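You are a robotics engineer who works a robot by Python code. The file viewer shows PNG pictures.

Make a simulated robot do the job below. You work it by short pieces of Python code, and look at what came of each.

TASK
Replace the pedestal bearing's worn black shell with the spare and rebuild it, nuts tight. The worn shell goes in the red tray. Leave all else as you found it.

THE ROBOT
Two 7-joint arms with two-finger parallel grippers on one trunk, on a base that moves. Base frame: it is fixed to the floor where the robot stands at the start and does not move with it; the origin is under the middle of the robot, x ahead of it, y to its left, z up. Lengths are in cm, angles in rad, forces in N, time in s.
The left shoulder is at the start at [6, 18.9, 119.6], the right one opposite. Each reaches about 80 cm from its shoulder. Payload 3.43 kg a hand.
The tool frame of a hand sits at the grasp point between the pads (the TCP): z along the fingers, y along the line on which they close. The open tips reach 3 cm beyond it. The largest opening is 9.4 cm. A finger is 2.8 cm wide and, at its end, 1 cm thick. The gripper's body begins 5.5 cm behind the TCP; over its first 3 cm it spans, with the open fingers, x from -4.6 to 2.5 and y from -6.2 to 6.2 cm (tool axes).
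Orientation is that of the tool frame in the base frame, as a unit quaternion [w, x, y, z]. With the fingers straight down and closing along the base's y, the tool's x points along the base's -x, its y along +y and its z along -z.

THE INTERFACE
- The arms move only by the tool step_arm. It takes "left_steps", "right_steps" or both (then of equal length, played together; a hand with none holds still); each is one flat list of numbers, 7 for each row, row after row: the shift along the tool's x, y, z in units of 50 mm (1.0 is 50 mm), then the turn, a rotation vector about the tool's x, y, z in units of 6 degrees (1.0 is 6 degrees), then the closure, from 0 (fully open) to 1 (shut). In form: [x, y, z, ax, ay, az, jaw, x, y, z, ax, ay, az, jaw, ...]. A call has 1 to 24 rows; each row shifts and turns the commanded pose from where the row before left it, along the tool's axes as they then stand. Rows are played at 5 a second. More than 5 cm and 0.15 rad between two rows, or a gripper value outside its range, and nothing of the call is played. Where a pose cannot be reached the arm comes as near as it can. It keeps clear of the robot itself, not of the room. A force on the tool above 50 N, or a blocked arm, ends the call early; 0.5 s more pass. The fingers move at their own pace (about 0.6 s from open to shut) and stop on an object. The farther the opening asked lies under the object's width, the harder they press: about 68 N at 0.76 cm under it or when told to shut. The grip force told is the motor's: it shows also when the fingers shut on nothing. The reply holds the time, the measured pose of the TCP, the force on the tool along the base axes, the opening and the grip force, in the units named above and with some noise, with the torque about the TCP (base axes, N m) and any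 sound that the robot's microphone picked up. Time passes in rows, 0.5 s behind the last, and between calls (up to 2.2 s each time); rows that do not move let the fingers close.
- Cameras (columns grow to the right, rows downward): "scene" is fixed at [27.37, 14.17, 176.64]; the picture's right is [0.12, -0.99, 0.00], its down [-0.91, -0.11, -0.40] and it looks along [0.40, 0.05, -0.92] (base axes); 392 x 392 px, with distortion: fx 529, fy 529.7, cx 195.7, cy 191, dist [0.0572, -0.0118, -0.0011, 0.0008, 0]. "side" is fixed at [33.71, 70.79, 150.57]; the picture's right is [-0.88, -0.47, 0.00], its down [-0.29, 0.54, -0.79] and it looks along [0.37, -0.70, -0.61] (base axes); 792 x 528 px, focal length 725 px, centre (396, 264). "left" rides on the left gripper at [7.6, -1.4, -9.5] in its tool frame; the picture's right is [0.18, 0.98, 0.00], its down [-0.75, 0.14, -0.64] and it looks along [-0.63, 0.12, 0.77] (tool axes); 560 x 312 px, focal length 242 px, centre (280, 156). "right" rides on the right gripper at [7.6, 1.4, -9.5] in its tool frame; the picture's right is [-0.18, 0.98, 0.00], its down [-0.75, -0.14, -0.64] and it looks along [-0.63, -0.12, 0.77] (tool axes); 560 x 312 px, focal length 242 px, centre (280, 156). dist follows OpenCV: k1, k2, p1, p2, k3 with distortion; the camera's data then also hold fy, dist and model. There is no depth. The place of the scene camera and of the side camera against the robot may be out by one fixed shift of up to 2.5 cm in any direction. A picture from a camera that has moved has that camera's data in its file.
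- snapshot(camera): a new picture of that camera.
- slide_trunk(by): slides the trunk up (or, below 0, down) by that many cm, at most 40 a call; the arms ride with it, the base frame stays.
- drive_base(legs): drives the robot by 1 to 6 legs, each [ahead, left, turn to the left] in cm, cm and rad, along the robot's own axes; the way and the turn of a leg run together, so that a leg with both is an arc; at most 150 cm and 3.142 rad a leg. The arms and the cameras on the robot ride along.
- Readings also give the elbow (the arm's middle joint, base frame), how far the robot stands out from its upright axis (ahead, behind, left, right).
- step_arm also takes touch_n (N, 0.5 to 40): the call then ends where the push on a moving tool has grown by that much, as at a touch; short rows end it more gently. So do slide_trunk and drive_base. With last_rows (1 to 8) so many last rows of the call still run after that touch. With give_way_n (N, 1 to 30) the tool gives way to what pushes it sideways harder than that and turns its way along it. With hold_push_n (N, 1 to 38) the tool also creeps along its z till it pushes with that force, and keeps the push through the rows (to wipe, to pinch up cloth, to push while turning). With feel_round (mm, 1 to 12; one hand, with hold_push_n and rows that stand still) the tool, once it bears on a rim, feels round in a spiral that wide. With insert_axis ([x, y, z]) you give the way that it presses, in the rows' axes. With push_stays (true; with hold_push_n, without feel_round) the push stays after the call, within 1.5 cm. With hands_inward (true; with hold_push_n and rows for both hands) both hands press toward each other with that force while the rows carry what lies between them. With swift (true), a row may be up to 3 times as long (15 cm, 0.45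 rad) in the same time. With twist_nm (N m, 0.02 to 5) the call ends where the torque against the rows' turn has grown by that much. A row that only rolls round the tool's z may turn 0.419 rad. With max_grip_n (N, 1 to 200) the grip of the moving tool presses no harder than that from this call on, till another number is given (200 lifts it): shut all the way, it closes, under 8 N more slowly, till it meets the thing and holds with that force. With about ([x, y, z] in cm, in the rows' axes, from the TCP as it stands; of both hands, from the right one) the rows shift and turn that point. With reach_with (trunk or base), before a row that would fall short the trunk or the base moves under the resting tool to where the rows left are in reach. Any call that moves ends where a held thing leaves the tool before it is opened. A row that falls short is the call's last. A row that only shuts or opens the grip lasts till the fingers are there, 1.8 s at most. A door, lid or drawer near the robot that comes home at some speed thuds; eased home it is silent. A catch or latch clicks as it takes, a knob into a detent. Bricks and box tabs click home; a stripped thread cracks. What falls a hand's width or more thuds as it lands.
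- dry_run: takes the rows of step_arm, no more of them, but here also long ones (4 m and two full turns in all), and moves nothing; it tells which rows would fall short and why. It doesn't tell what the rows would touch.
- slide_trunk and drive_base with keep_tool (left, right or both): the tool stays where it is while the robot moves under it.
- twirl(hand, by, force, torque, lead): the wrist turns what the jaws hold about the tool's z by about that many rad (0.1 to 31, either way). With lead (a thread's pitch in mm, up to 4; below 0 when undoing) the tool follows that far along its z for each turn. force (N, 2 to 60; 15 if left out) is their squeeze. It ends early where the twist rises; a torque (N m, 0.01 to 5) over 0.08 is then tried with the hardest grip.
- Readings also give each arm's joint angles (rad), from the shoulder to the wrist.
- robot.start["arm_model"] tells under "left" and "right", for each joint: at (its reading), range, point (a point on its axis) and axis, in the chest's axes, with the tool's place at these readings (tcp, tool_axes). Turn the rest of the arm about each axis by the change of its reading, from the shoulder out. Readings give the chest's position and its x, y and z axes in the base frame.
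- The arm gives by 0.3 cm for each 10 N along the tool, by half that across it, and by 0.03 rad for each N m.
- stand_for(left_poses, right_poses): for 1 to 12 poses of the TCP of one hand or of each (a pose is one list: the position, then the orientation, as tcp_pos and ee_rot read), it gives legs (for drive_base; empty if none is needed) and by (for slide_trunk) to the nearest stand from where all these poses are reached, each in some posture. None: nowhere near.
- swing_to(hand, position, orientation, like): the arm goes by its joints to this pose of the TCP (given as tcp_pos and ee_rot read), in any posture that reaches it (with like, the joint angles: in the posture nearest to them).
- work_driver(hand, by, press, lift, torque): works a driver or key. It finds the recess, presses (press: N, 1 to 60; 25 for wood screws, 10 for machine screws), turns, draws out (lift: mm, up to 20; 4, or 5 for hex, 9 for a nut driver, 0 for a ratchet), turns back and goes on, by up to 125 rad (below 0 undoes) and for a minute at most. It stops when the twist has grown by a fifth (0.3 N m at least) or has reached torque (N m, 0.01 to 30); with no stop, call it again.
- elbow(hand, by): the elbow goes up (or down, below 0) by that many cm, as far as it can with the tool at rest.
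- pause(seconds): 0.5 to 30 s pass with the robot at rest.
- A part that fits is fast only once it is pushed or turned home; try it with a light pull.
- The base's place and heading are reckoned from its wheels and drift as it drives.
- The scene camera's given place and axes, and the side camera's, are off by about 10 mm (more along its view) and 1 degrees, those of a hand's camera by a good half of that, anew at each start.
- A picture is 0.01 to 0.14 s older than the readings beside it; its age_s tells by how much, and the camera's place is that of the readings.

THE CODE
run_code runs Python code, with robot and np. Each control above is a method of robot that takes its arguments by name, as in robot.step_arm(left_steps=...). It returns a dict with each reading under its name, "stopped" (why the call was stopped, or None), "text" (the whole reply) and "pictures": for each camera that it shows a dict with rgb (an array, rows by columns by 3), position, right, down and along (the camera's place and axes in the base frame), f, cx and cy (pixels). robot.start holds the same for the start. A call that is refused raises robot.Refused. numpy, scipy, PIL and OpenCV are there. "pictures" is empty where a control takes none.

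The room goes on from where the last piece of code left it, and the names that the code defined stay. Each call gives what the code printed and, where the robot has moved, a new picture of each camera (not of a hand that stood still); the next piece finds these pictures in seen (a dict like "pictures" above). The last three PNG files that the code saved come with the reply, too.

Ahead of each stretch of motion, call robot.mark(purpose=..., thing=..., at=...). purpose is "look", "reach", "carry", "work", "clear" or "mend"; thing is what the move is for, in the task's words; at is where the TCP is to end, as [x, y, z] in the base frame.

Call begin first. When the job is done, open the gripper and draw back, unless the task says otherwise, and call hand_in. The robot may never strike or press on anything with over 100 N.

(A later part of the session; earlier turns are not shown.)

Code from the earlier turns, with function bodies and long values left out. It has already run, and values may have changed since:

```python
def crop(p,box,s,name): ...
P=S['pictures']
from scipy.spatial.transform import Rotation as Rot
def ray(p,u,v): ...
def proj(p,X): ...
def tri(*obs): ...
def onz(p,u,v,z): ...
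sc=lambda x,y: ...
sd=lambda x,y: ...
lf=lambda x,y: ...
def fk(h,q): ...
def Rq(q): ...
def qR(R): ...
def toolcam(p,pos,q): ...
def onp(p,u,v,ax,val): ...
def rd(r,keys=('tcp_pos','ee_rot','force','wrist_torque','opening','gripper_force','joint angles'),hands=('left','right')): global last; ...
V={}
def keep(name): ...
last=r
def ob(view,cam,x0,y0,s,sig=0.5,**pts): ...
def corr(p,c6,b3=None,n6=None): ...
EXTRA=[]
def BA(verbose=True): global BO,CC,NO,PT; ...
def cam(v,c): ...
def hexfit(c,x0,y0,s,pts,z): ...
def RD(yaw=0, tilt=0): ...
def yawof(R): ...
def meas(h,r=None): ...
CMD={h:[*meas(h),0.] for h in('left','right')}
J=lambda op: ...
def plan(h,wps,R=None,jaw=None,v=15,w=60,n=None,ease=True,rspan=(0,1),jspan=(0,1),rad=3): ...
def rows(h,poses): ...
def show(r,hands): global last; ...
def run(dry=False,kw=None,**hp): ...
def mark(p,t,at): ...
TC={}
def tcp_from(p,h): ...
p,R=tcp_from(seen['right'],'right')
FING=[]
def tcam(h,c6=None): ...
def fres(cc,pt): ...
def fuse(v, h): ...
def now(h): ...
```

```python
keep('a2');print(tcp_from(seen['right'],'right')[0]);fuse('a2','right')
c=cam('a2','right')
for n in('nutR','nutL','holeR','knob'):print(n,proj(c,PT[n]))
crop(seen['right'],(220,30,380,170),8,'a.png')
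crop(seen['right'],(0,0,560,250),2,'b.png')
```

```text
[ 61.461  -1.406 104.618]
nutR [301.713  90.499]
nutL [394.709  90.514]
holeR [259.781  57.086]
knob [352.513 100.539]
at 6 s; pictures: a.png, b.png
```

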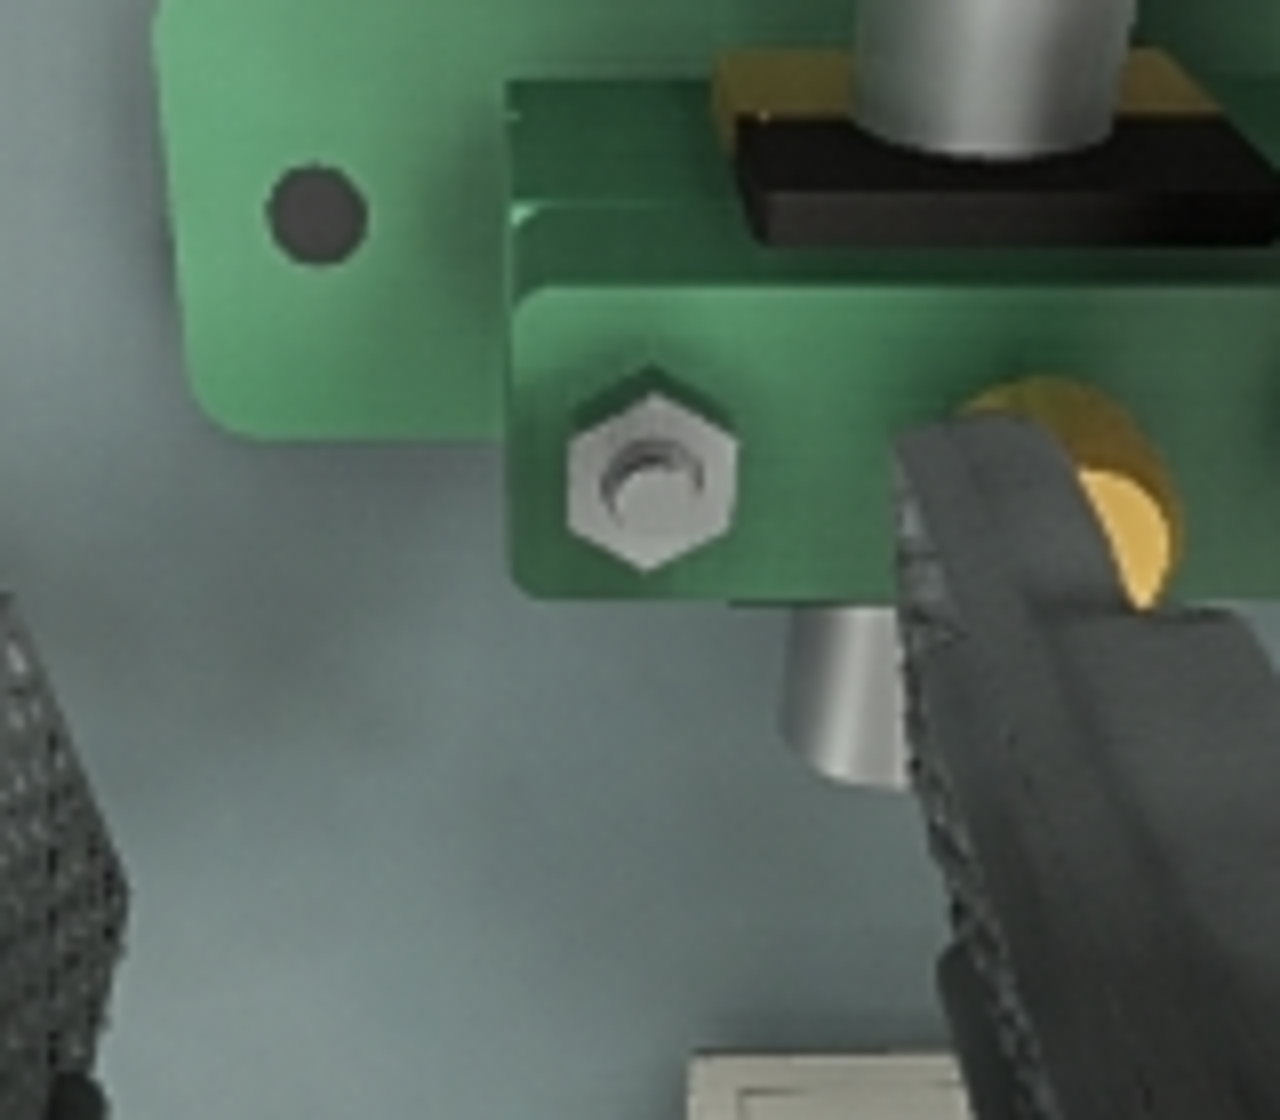

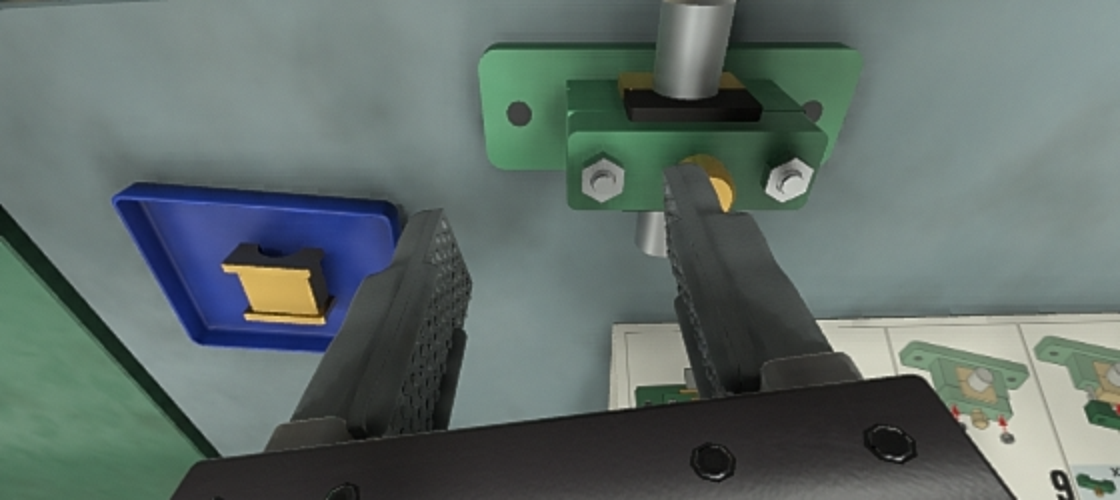

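```python
d=list(plan.__defaults__);d[3]=26;plan.__defaults__=tuple(d)
r=run(right=plan('right',[[62.95,0.2,101.8],[63.0,0.24,99.6]],RD(58),J(2.9),rspan=(0,.95),jspan=(0,.6)))
def snap(h,name):
    p=robot.snapshot(camera=h)['pictures'][h]
    V[name]=dict(pics={h:p},r={k:v for k,v in last.items() if k!='pictures'})
    if h in('left','right'):
        print(name,'cam-tcp',tcp_from(p,h)[0],'read',meas(h)[0]);fuse(name,h)
    return V[name]['pics'][h]
print(r['pictures'].keys())
p=snap('right','a2');c=cam('a2','right')
for n in('nutR','nutL','holeR','knob'):print(n,proj(c,PT[n]))
crop(p,(220,30,380,170),8,'a.png')
```

```text
t 8.2 stopped: None
  right [62.98  0.23 99.65] cmd [63.    0.24 99.6 ] yaw 58.2 z [ 0.002 -0.003 -1.   ] F [-0.6, 0.0, -1.1] T [0.02, 0.01, -0.02] op 2.92 0.0 q [-0.639, 0.363, 0.347, 2.059, -0.012, 0.37, -0.361] chest [31.64, 0.27, 119.64]
  >> ["right joints allow a turn about the tool's z of: [3.316, -2.618]"]
dict_keys([])
a2 cam-tcp [63.073  0.236 99.562] read [62.98  0.23 99.65]
nutR [280.495 101.557]
nutL [345.918 168.092]
holeR [247.879  19.632]
knob [318.71  153.664]
at 8 s; pictures: scene, right, side, a.png
```

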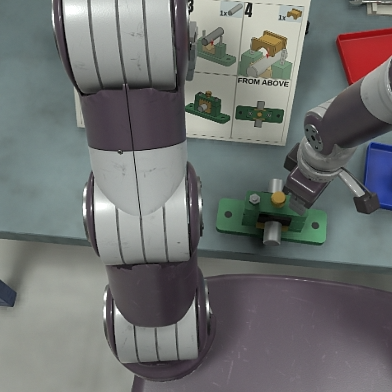

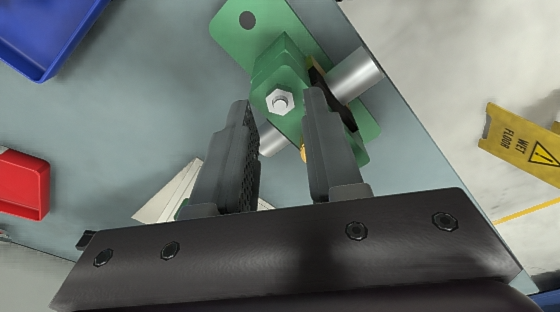

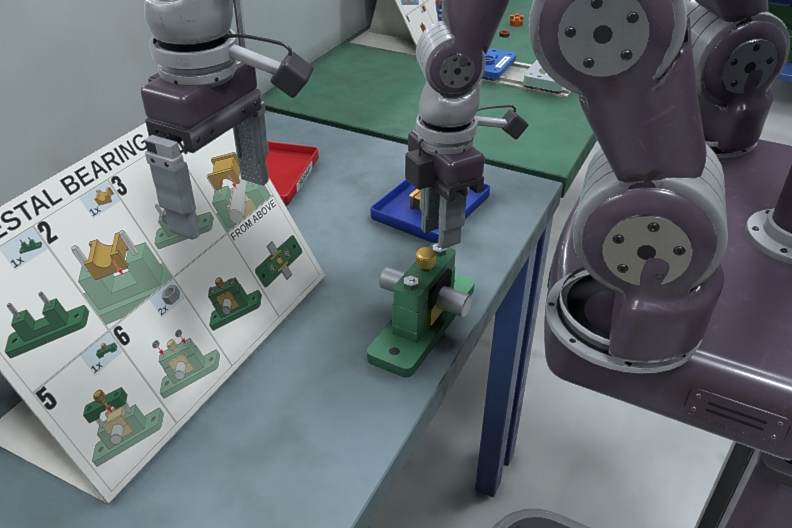

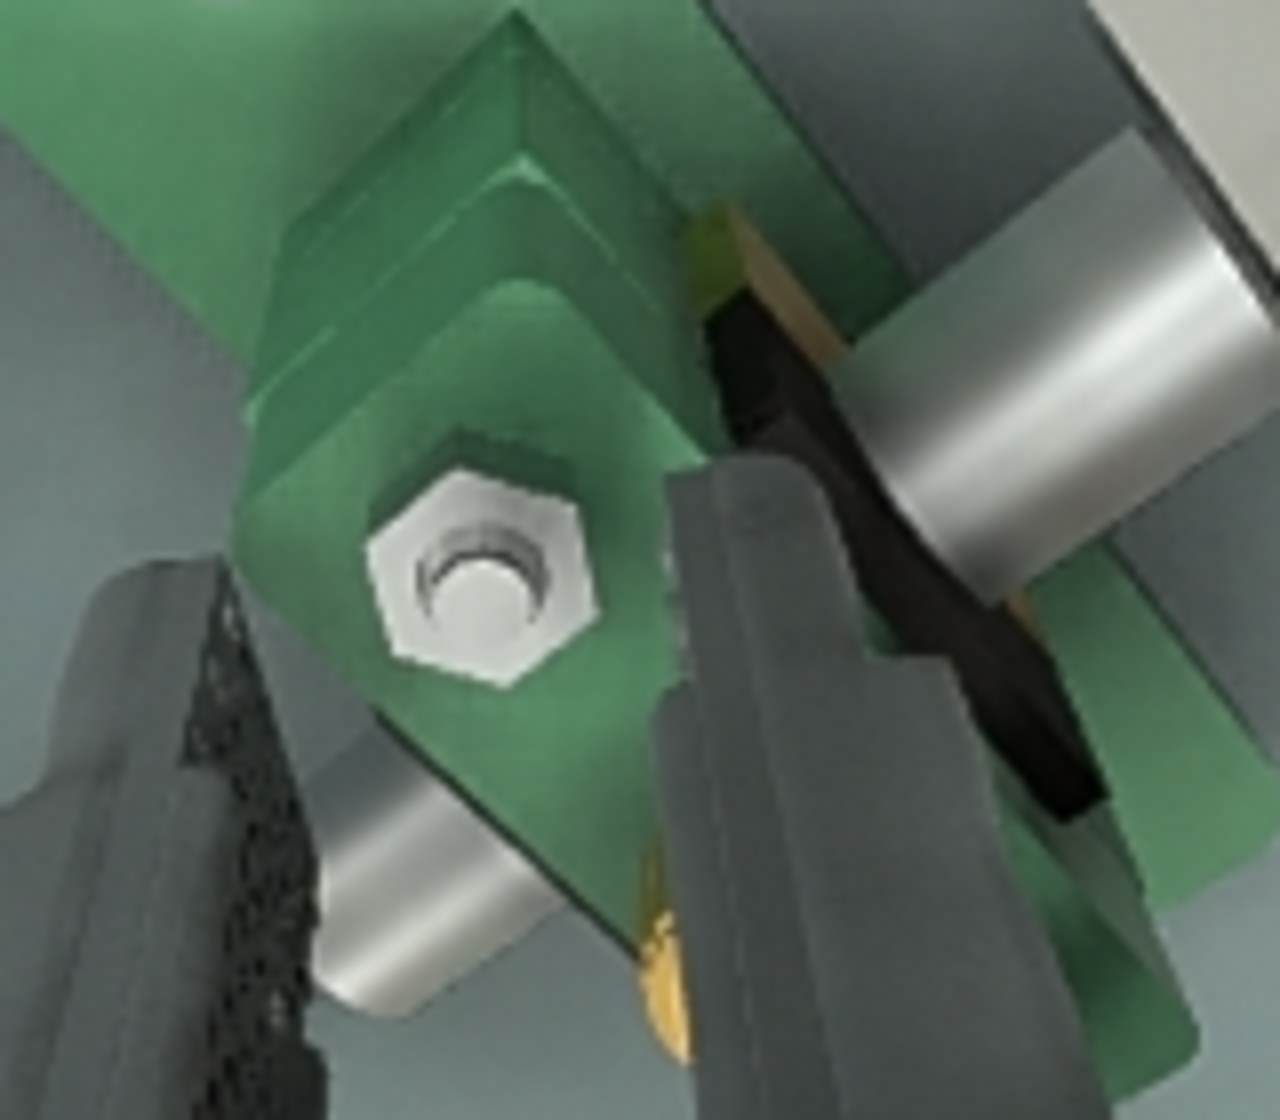

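```python
def blob(p,u,v,rr,test):
    im=p['rgb'].astype(float);Y,X=np.mgrid[:im.shape[0],:im.shape[1]]
    m=test(im)&((X+.5-u)**2+(Y+.5-v)**2<rr*rr);return X[m].mean()+.5,Y[m].mean()+.5,m.sum()
hb=blob(p,248,20,14,lambda im:im[...,1]-im[...,0]<22);print(hb)
ob('a2','right',220,30,8,0.3,nutR=(483,580));ob('a2','right',0,0,1,0.3,holeR=hb[:2])
for sd_,nr,x,y in[(1,1,666,475),(-1,1,221,556),(-1,-1,320,855)]:FING.append(('right',2.92,sd_,nr,220+x/8,30+y/8,.4 if nr>0 else 1))
BA();print(fres.z)
c=cam('a2','right');z=PT['nutR'][2]
hexfit(c,220,30,8,[(460,467),(578,503),(599,612),(504,689),(391,654),(364,546)],z)
hexfit(cam('a1','right'),230,0,6,[(1008,473),(1062,508),(1036,575),(967,608),(916,575),(936,508)],z)
X=onz(c,220+460/8,30+467/8,z)
for hh in(.6,.7,.8,.9,1.0):print(hh,(proj(c,X-[0,0,hh])-[220,30])*8)
```

```text
(np.float64(247.47196261682242), np.float64(20.523364485981308), np.int64(214))
right [ 0.091  0.258  0.262 -0.006 -0.005  0.004] [0.042 0.065 0.095 0.003 0.003 0.002]
left [-0.564 -0.009  0.17  -0.    -0.007 -0.   ] [0.21  0.194 0.164 0.004 0.004 0.004]
scene [ 0.83   1.021 -1.464  0.014 -0.005  0.001] [0.547 0.53  0.476 0.006 0.006 0.004]
side [ 1.649 -0.14   1.243  0.002  0.002 -0.003] [0.37  0.408 0.497 0.004 0.004 0.004]
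{'s0': array([-0.416,  0.032,  0.001]), 's1': array([-0.215, -0.037,  0.001])}
nutL [63.13   8.029 95.081] [0.068 0.077 0.141]
nutR [63.     0.249 95.085] [0.06  0.048 0.14 ]
knob [63.128  4.145 96.741] [0.082 0.1   0.172]
holeL [63.194 12.112 86.74 ] [0.081 0.099 0.177]
holeR [62.93  -3.843 86.741] [0.066 0.048 0.177]
shaft [57.19   4.223 90.614] [0.07  0.074 0.164]
spFL [ 77.172 -18.927  87.958] [0.166 0.104 0.223]
spFR [ 76.462 -24.349  88.241] [0.174 0.135 0.237]
spNR [ 71.632 -23.876  88.198] [0.141 0.123 0.227]
spNL [ 72.272 -18.383  88.039] [0.134 0.094 0.214]
spNRb [ 71.652 -23.877  85.614] [0.155 0.136 0.263]
spNLb [ 72.166 -18.375  85.71 ] [0.138 0.1   0.232]
boardR [79.639  2.279 85.47 ] [0.153 0.102 0.208]
boardL [79.007 44.168 85.483] [0.215 0.276 0.212]
boardTR [ 94.777   2.395 111.479] [0.925 0.816 0.51 ]
cost 21.69173456149945 []
[1.357 2.893 0.091]
centre [63.007  0.253 95.085] AF 1.7216036348107047 corner deg -1.2193756080900309 [-122.645  179.224  120.818   57.365   -1.363  -60.71 ]
centre [63.141  8.02  95.085] AF 1.7236133889782286 corner deg -0.7401646539298624 [-179.662  118.909   58.573    0.051  -60.913 -121.397]
0.6 [460.966 434.236]
0.7 [461.122 428.965]
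0.8 [461.275 423.746]
0.9 [461.428 418.579]
1.0 [461.579 413.462]
at 8 s; pictures: none, as the robot has not moved
```

```python
mark('reach','right nut',[63.0,0.25,97.5])
r=run(right=plan('right',[[62.99,0.25,97.5]],RD(58.7),n=6),kw=dict(touch_n=4))
p=snap('right','a3');c=cam('a3','right');print((proj(c,PT['nutR'])-[220,30])*8)
crop(p,(220,30,380,170),8,'a.png')
crop(robot.snapshot(camera='side')['pictures']['side'],(390,200,490,300),8,'b.png')
```

```text
t 9.7 stopped: None
  right [63.04  0.41 97.61] cmd [62.99  0.25 97.5 ] yaw 58.4 z [ 0.002 -0.003 -1.   ] F [-0.9, -0.1, -1.0] T [0.03, -0.04, -0.02] op 2.92 0.0 q [-0.641, 0.412, 0.377, 2.04, -0.016, 0.314, -0.363] chest [31.66, 0.27, 119.64]
  >> ["right joints allow a turn about the tool's z of: [3.316, -2.618]"]
a3 cam-tcp [63.138  0.169 97.49 ] read [63.04  0.41 97.61]
[484.87  703.914]
at 10 s; pictures: scene, right, side, a.png, b.png
```

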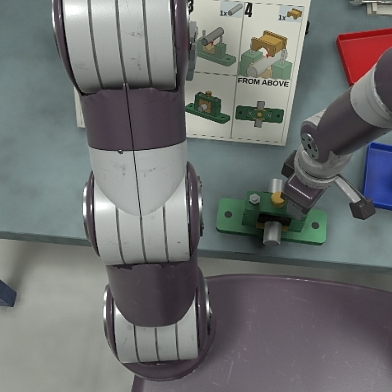

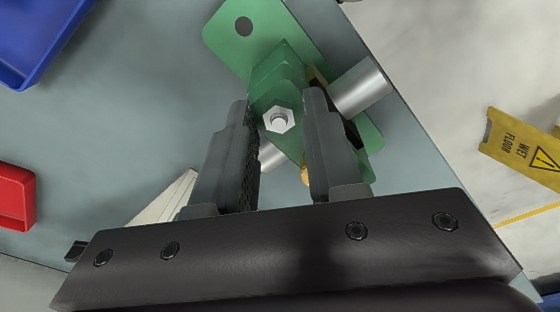

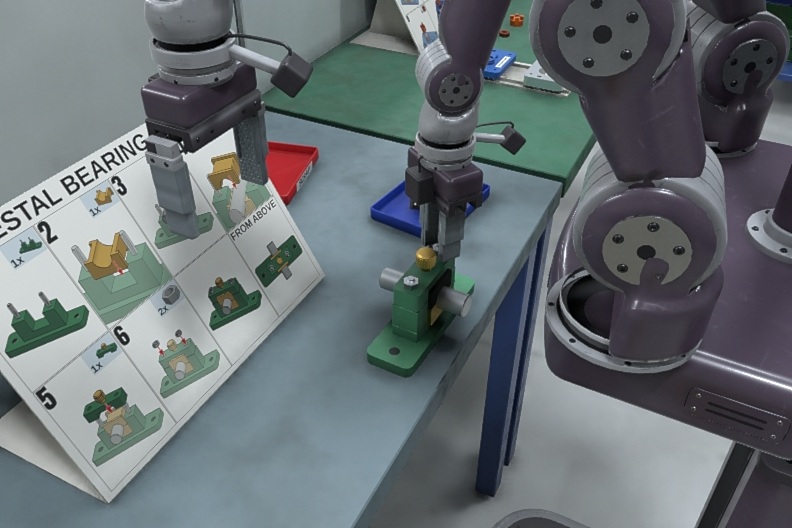

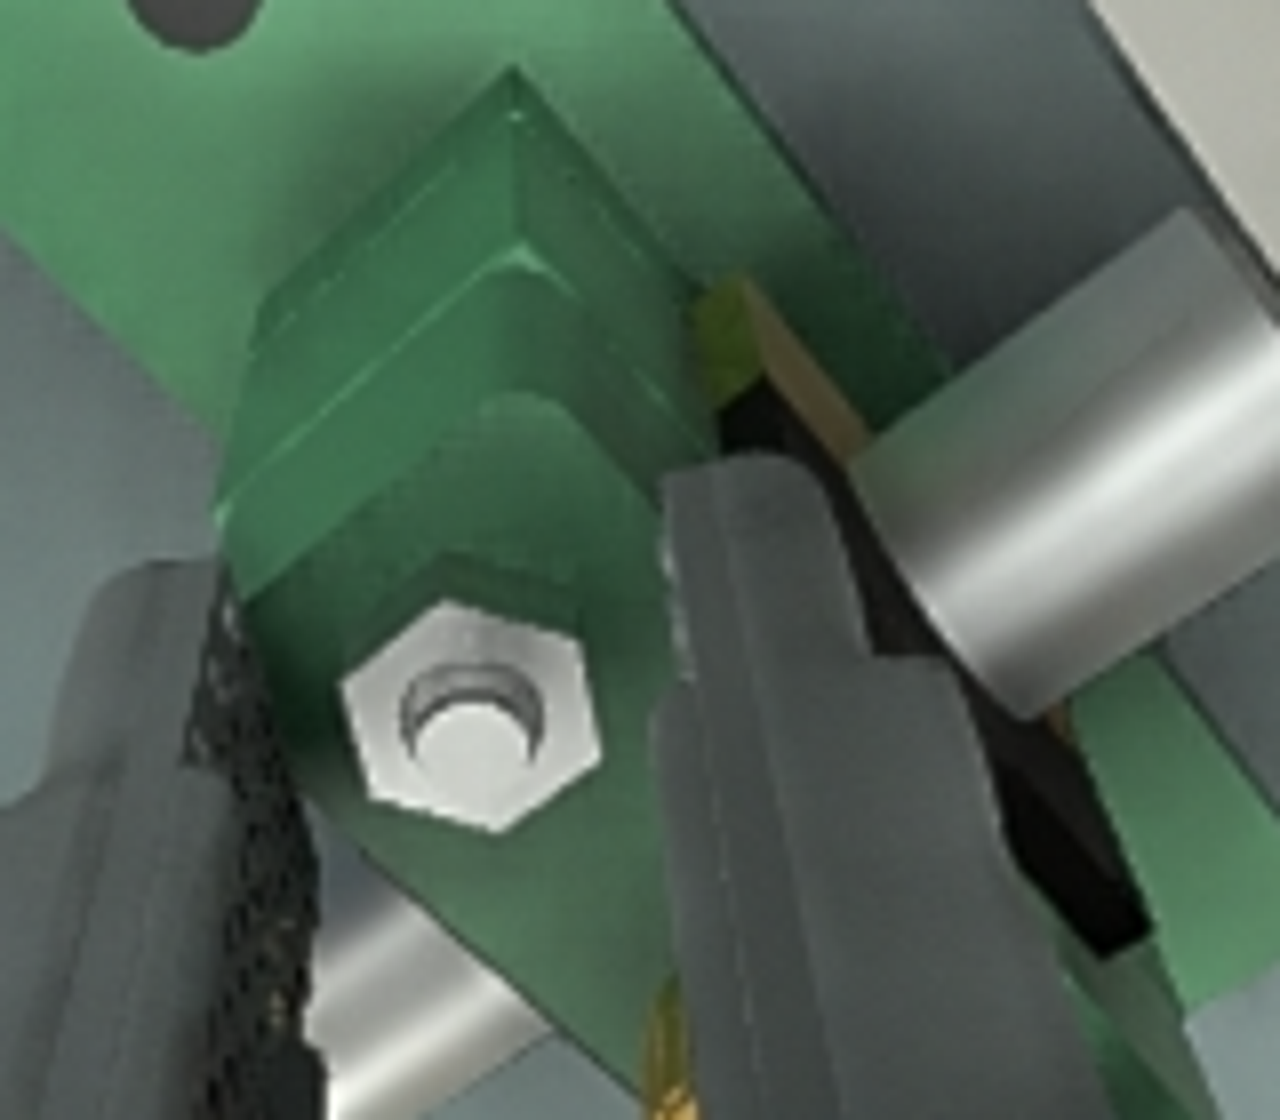

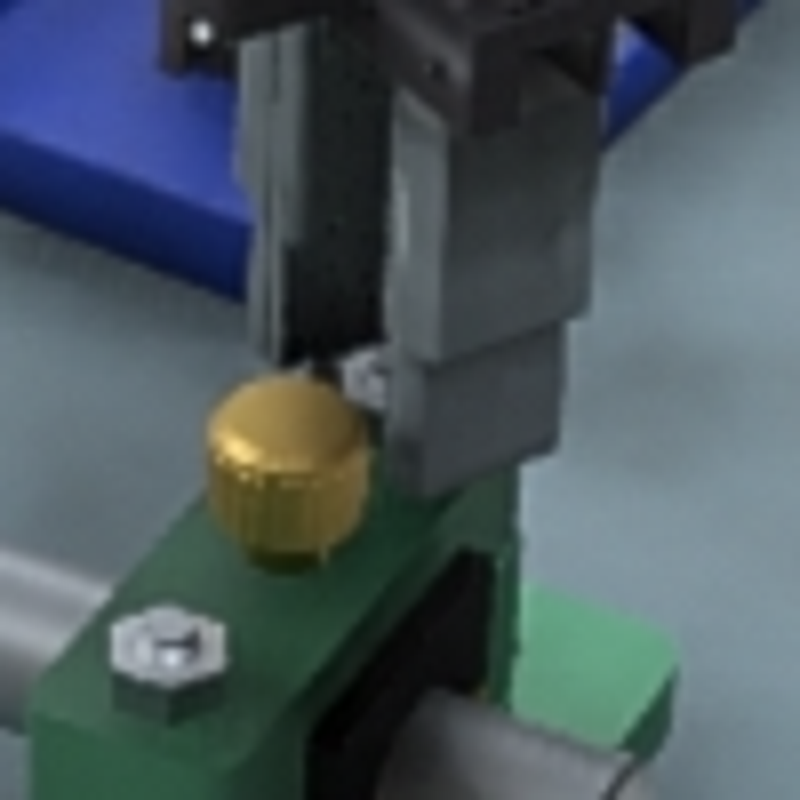

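```python
tc=tcam('right')
for zz in(2.2,2.42,2.6):hexfit(tc,220,30,8,[(447,598),(581,636),(603,755),(499,834),(370,798),(339,683)],zz)
def hold(h,jaw,n=1): return [(CMD[h][0].copy(),CMD[h][1],jaw)]*n
mark('work','right nut',[63.0,0.25,97.5])
r=run(right=hold('right',1.0,1))
p=snap('right','a4');crop(p,(220,30,380,170),8,'a.png')
```

```text
centre [ 0.116 -0.012  2.2  ] AF 1.7068966606590523 corner deg -0.6064557352984699 [   0.727   58.765  118.301 -179.96  -120.325  -61.145]
centre [-0.018 -0.04   2.42 ] AF 1.7390329254424215 corner deg -0.6064557352984886 [   0.727   58.765  118.301 -179.96  -120.325  -61.145]
centre [-0.128 -0.062  2.6  ] AF 1.765326232992451 corner deg -0.606455735298473 [   0.727   58.765  118.301 -179.96  -120.325  -61.145]
t 10.2 stopped: None
  right [63.08  0.42 97.63] cmd [62.99  0.25 97.5 ] yaw 58.8 z [-0.001  0.002 -1.   ] F [1.1, 1.0, 1.8] T [0.02, 0.04, 0.09] op 1.55 68.2 q [-0.635, 0.412, 0.377, 2.042, 0.005, 0.309, -0.391] chest [31.64, 0.28, 119.65]
  >> ["right joints allow a turn about the tool's z of: [3.316, -2.618]"]
a4 cam-tcp [63.091  0.307 97.584] read [63.08  0.42 97.63]
at 10 s; pictures: scene, right, side, a.png
```

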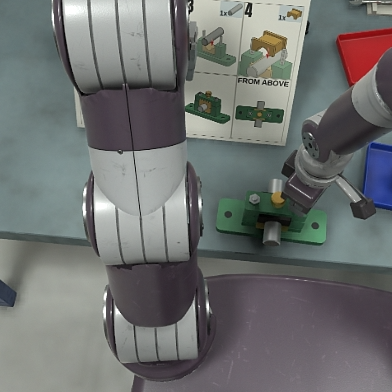

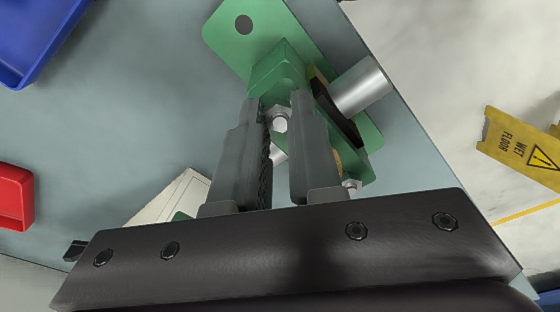

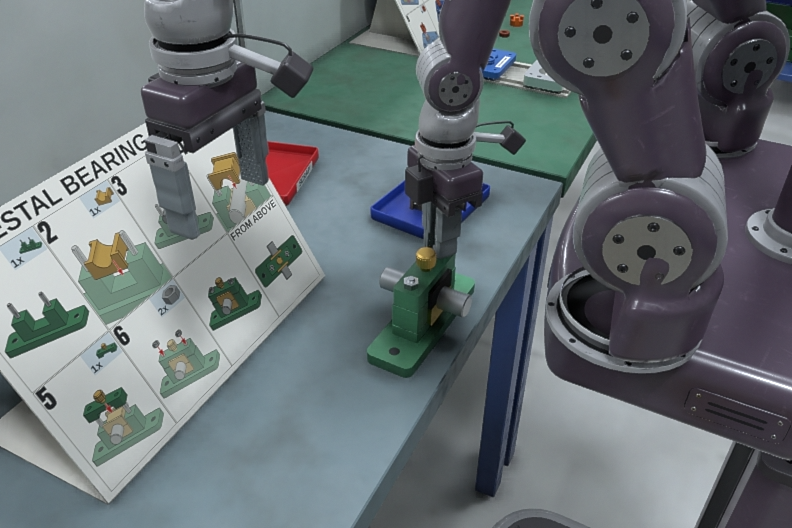

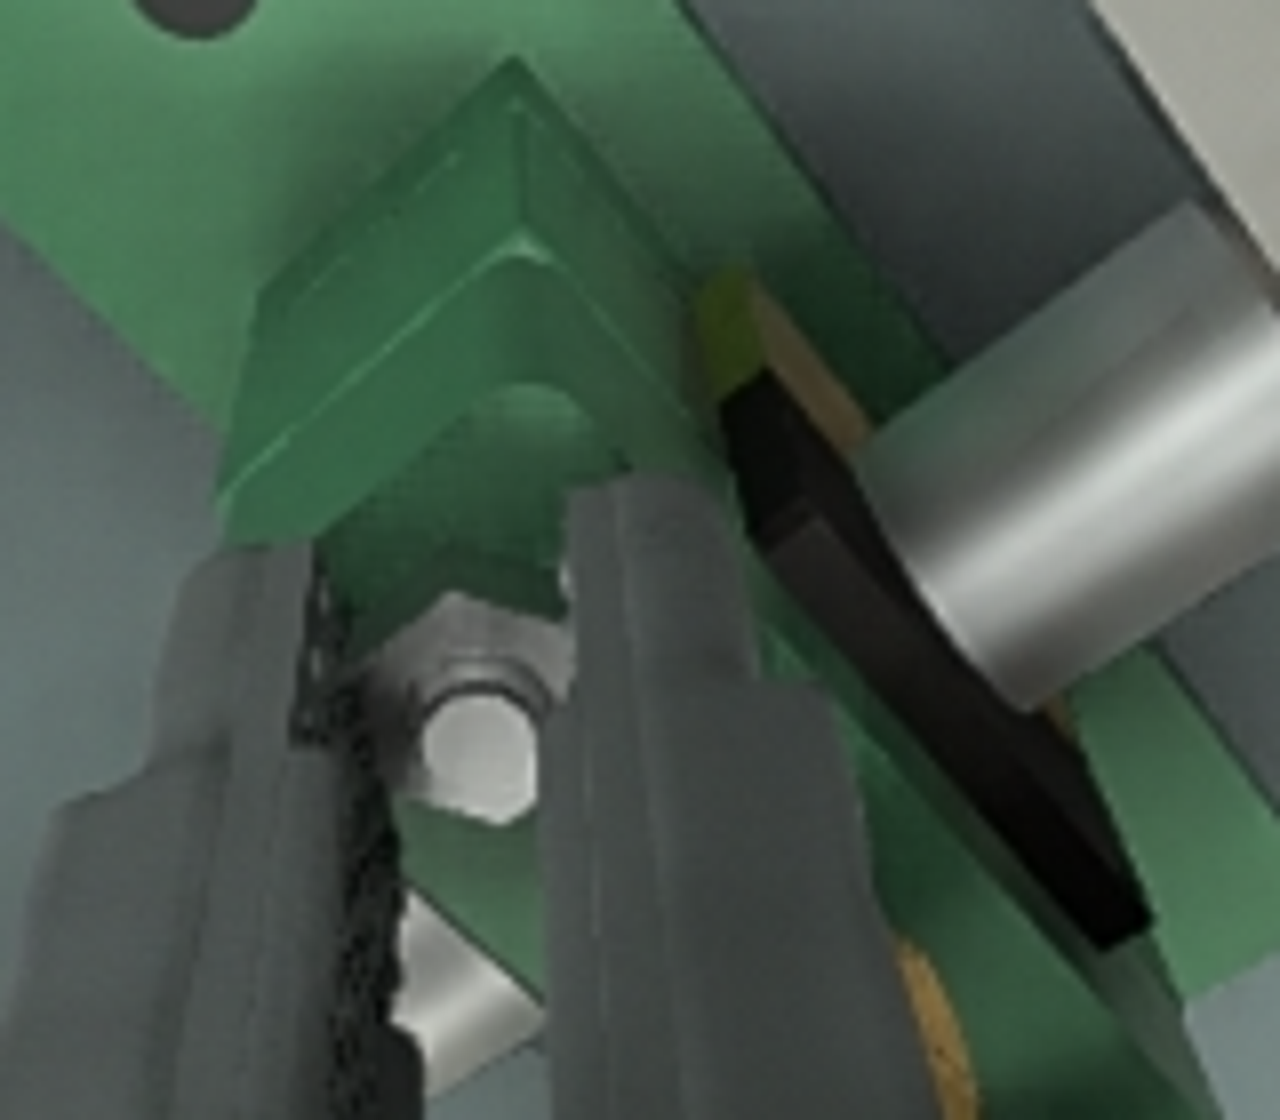

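```python
r=run(right=plan('right',[CMD['right'][0]+[0,0,.005]],RD(58.7+14),n=7,ease=False),kw=dict(twist_nm=1.5))
p=snap('right','a5');c=cam('a5','right');print(proj(c,PT['holeR']));crop(p,(200,10,400,170),6,'a.png')
print(blob(p,*proj(c,PT['holeR']),14,lambda im:im[...,1]-im[...,0]<22))
def pedcheck():
    q=robot.snapshot(camera='side')['pictures']['side'];s=robot.snapshot(camera='scene')['pictures']['scene']
    t=lambda im:im[...,1]-im[...,0]<25
    print('side holeL',np.round(blob(q,394.4,351,9,t),2),np.round(blob(P['side'],394.4,351,9,t),2),'scene',np.round(blob(s,228.3,214.4,7,t),2),np.round(blob(P['scene'],228.3,214.4,7,t),2),np.round(blob(s,315.3,225.5,7,t),2),np.round(blob(P['scene'],315.3,225.5,7,t),2))
pedcheck()
```

```text
t 12.0 stopped: None
  right [63.09  0.41 97.64] cmd [62.99   0.25  97.505] yaw 72.8 z [-0.001  0.004 -1.   ] F [0.0, 2.2, 2.2] T [0.04, 0.17, -0.1] op 1.55 67.8 q [-0.635, 0.408, 0.382, 2.04, 0.003, 0.307, -0.637] chest [31.64, 0.29, 119.65]
  >> ["right joints allow a turn about the tool's z of: [3.491, -2.269]"]
a5 cam-tcp [63.086  0.241 97.576] read [63.09  0.41 97.64]
[254.929  14.804]
(np.float64(254.48576512455517), np.float64(16.030249110320284), np.int64(281))
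side holeL [394.46 351.28  67.  ] [394.41 351.31  53.  ] scene [228.34 214.69  43.  ] [228.5  214.67  35.  ] [315.14 225.68  33.  ] [315.06 225.5   32.  ]
at 12 s; pictures: scene, right, side, a.png
```

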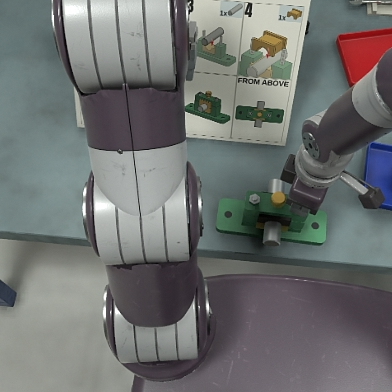

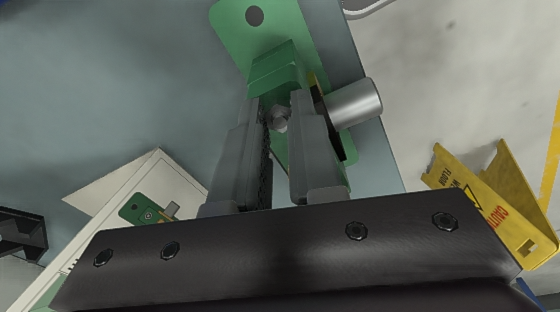

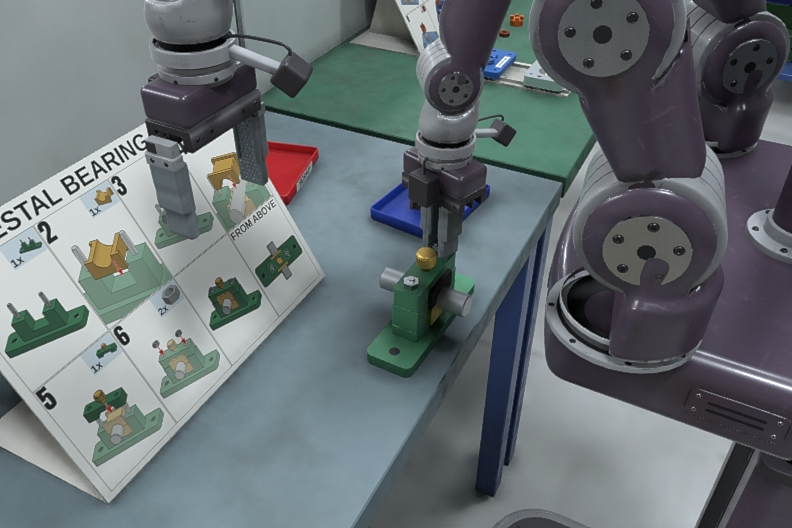

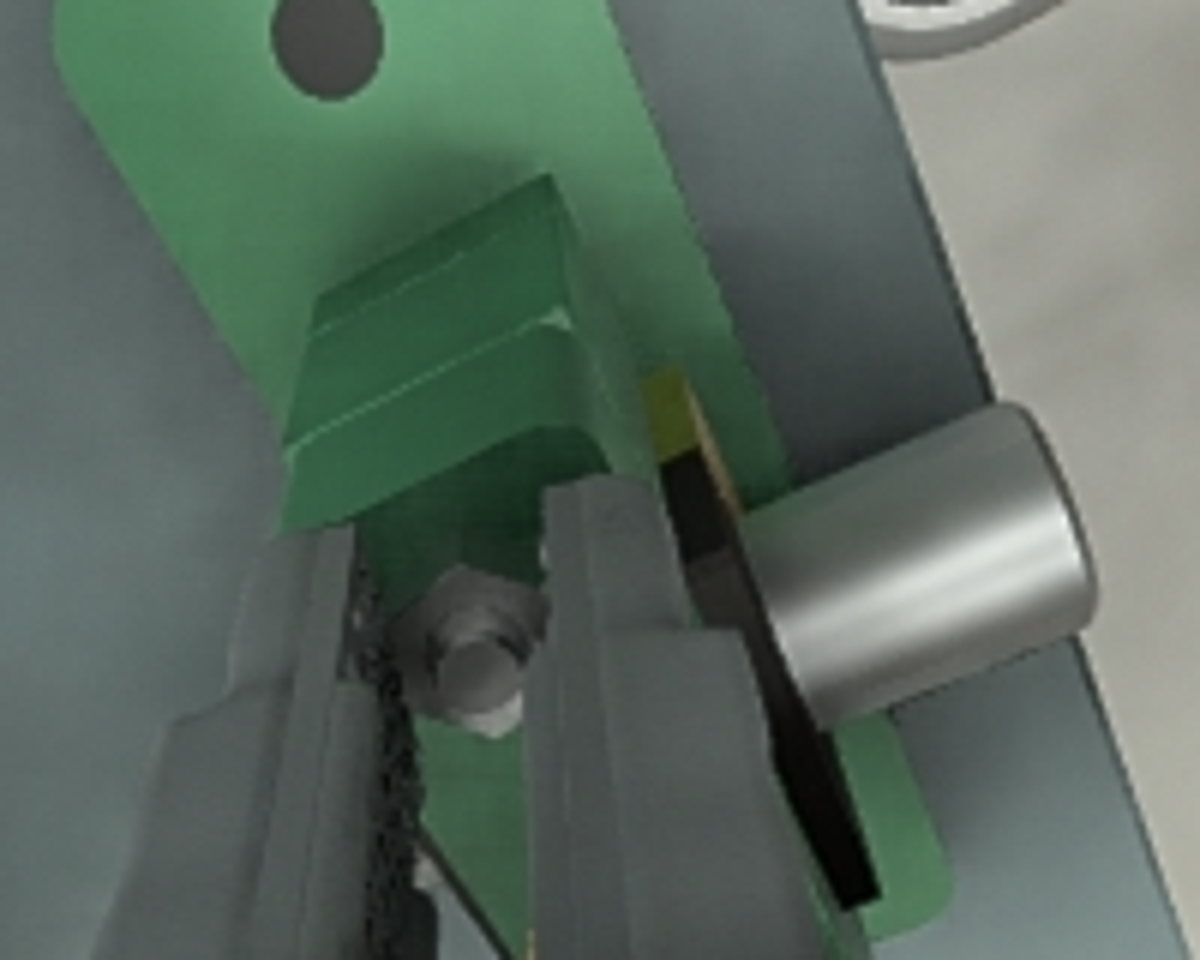

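```python
mark('work','right nut',[63.05,0.3,98.4])
r=robot.twirl(hand='right',by=-6.3,force=25,torque=0.4,lead=-1.5);show(r,['right'])
p=snap('right','a6');crop(p,(200,10,400,170),6,'a.png');pedcheck()
crop(robot.snapshot(camera='side')['pictures']['side'],(390,200,490,300),8,'b.png')
```

```text
t 28.1 stopped: None
  right [63.04  0.3  97.99] cmd [62.99   0.25  97.505] yaw 74.3 z [ 0.004  0.005 -1.   ] F [-0.1, -1.1, 0.5] T [-0.03, -0.02, 0.0] op 2.62 0.0 q [-0.635, 0.335, 0.489, 1.974, 0.009, 0.335, -0.668] chest [31.64, 0.26, 119.65]
  >> ['fingers rolled: -6.301', 'strokes: 4']
a6 cam-tcp [63.11   0.292 97.926] read [63.04  0.3  97.99]
side holeL [394.45 351.39  65.  ] [394.41 351.31  53.  ] scene [228.34 214.69  43.  ] [228.5  214.67  35.  ] [315.17 225.67  36.  ] [315.06 225.5   32.  ]
at 28 s; pictures: scene, right, side, a.png, b.png
```

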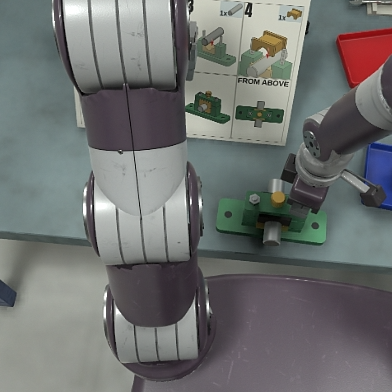

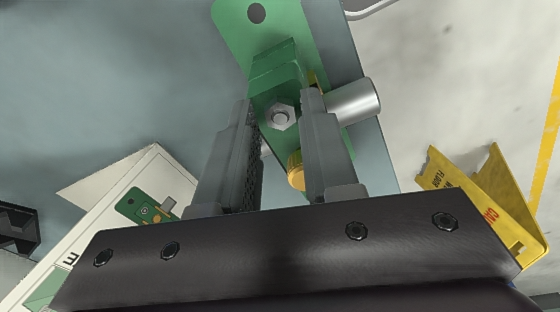

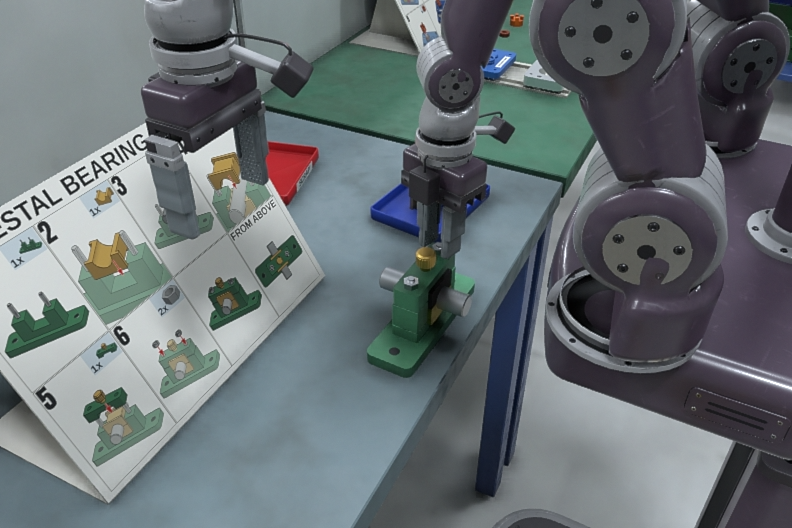

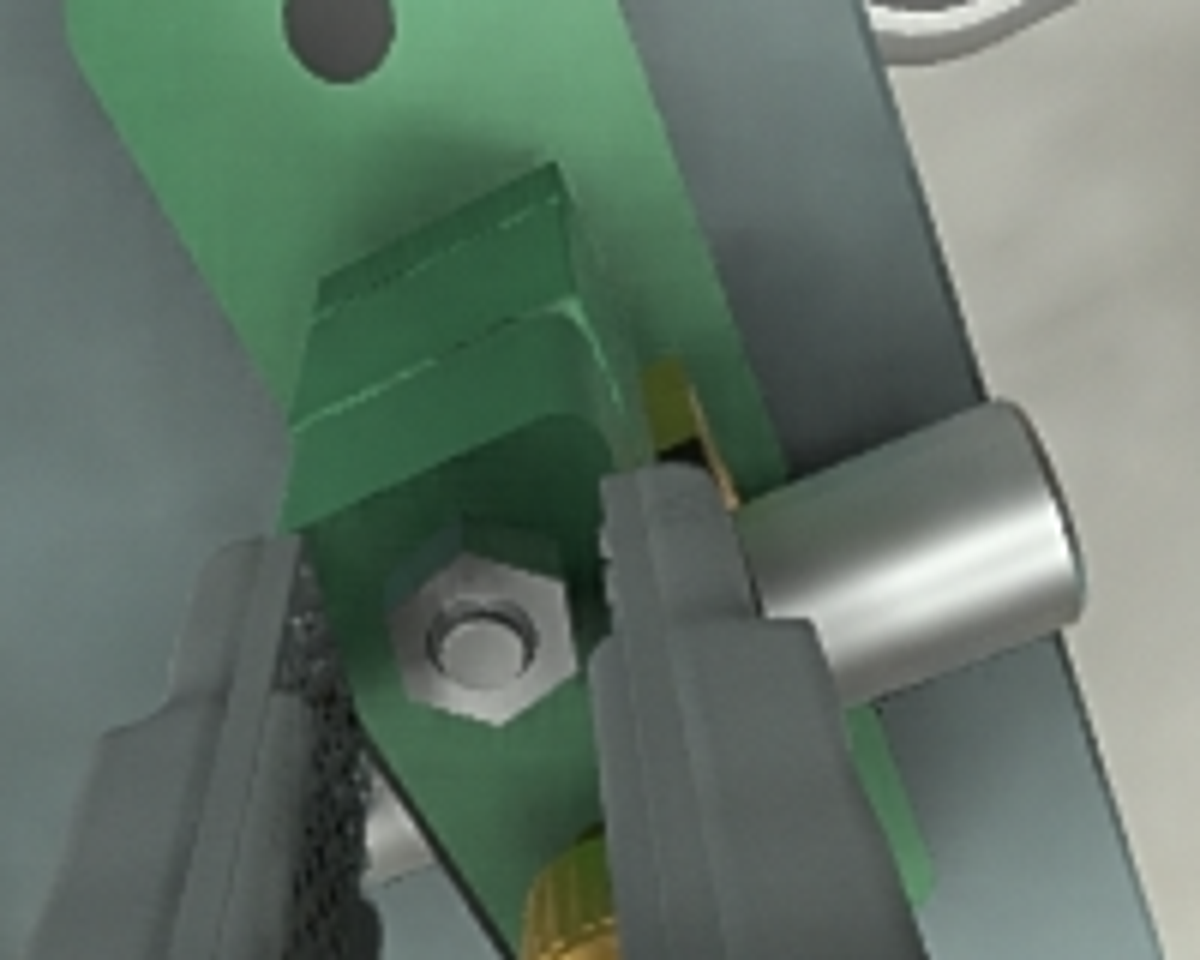

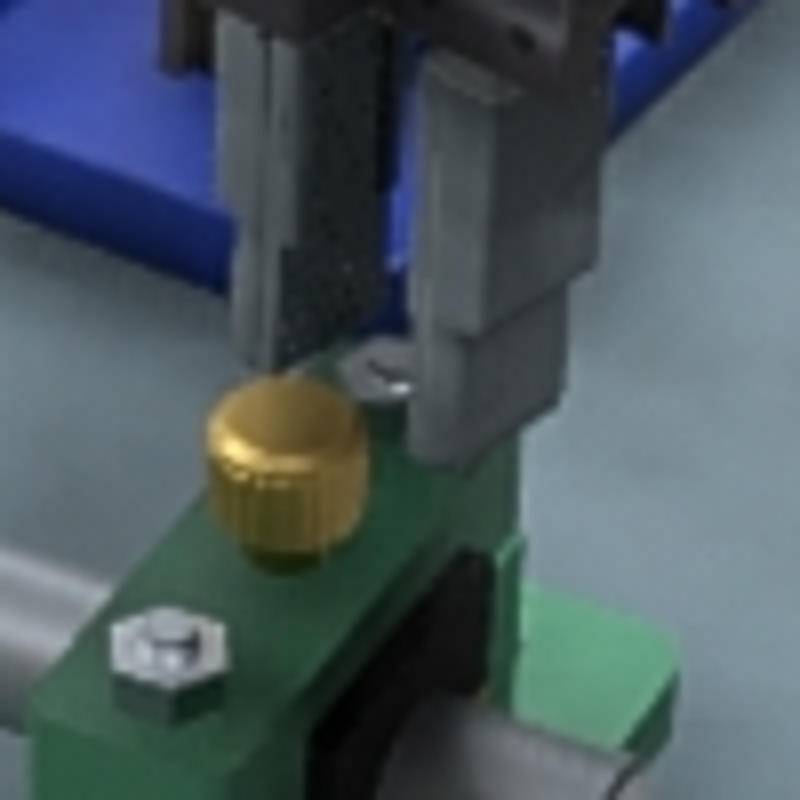

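```python
def sync(h,name,jaw=None):
    p=V[name]['pics'][h];CMD[h][0]=p['tcp'].copy();CMD[h][1]=p['R'].copy()
    if jaw is not None:CMD[h][2]=jaw
sync('right','a6',J(2.62));CMD['right'][1]=RD(74.2)
r=run(right=plan('right',[CMD['right'][0]-[0,0,.27]],n=1))
r=robot.twirl(hand='right',by=-31,force=25,torque=0.4,lead=-1.5);show(r,['right'])
p=snap('right','a7');crop(p,(200,10,400,170),6,'a.png');pedcheck()
crop(robot.snapshot(camera='side')['pictures']['side'],(390,200,490,300),8,'b.png')
```

```text
t 28.6 stopped: None
  right [63.03  0.22 97.64] cmd [63.075  0.296 97.688] yaw 74.3 z [ 0.002  0.004 -1.   ] F [0.0, -0.7, 0.3] T [-0.01, -0.04, -0.01] op 2.62 0.0 q [-0.634, 0.344, 0.494, 1.97, 0.009, 0.33, -0.67] chest [31.66, 0.27, 119.64]
  >> ["right joints allow a turn about the tool's z of: [3.665, -2.269]"]
t 87.3 stopped: it has come off its thread and is still held
  right [63.08  0.31 98.73] cmd [63.075  0.296 97.688] yaw -173.5 z [-0.008  0.004 -1.   ] F [0.3, 0.9, -0.7] T [0.03, -0.02, 0.01] op 1.63 19.7 q [-0.632, 0.232, 0.623, 1.881, 0.024, 0.408, -2.646] chest [31.64, 0.26, 119.64]
  >> ['fingers rolled: -27.053', 'strokes: 10', 'stopped: it has come off its thread and is still held']
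a7 cam-tcp [63.074  0.195 98.602] read [63.08  0.31 98.73]
side holeL [394.44 351.3   64.  ] [394.41 351.31  53.  ] scene [228.43 214.69  42.  ] [228.5  214.67  35.  ] [315.16 225.76  35.  ] [315.06 225.5   32.  ]
at 87 s; pictures: scene, right, side, a.png, b.png
```

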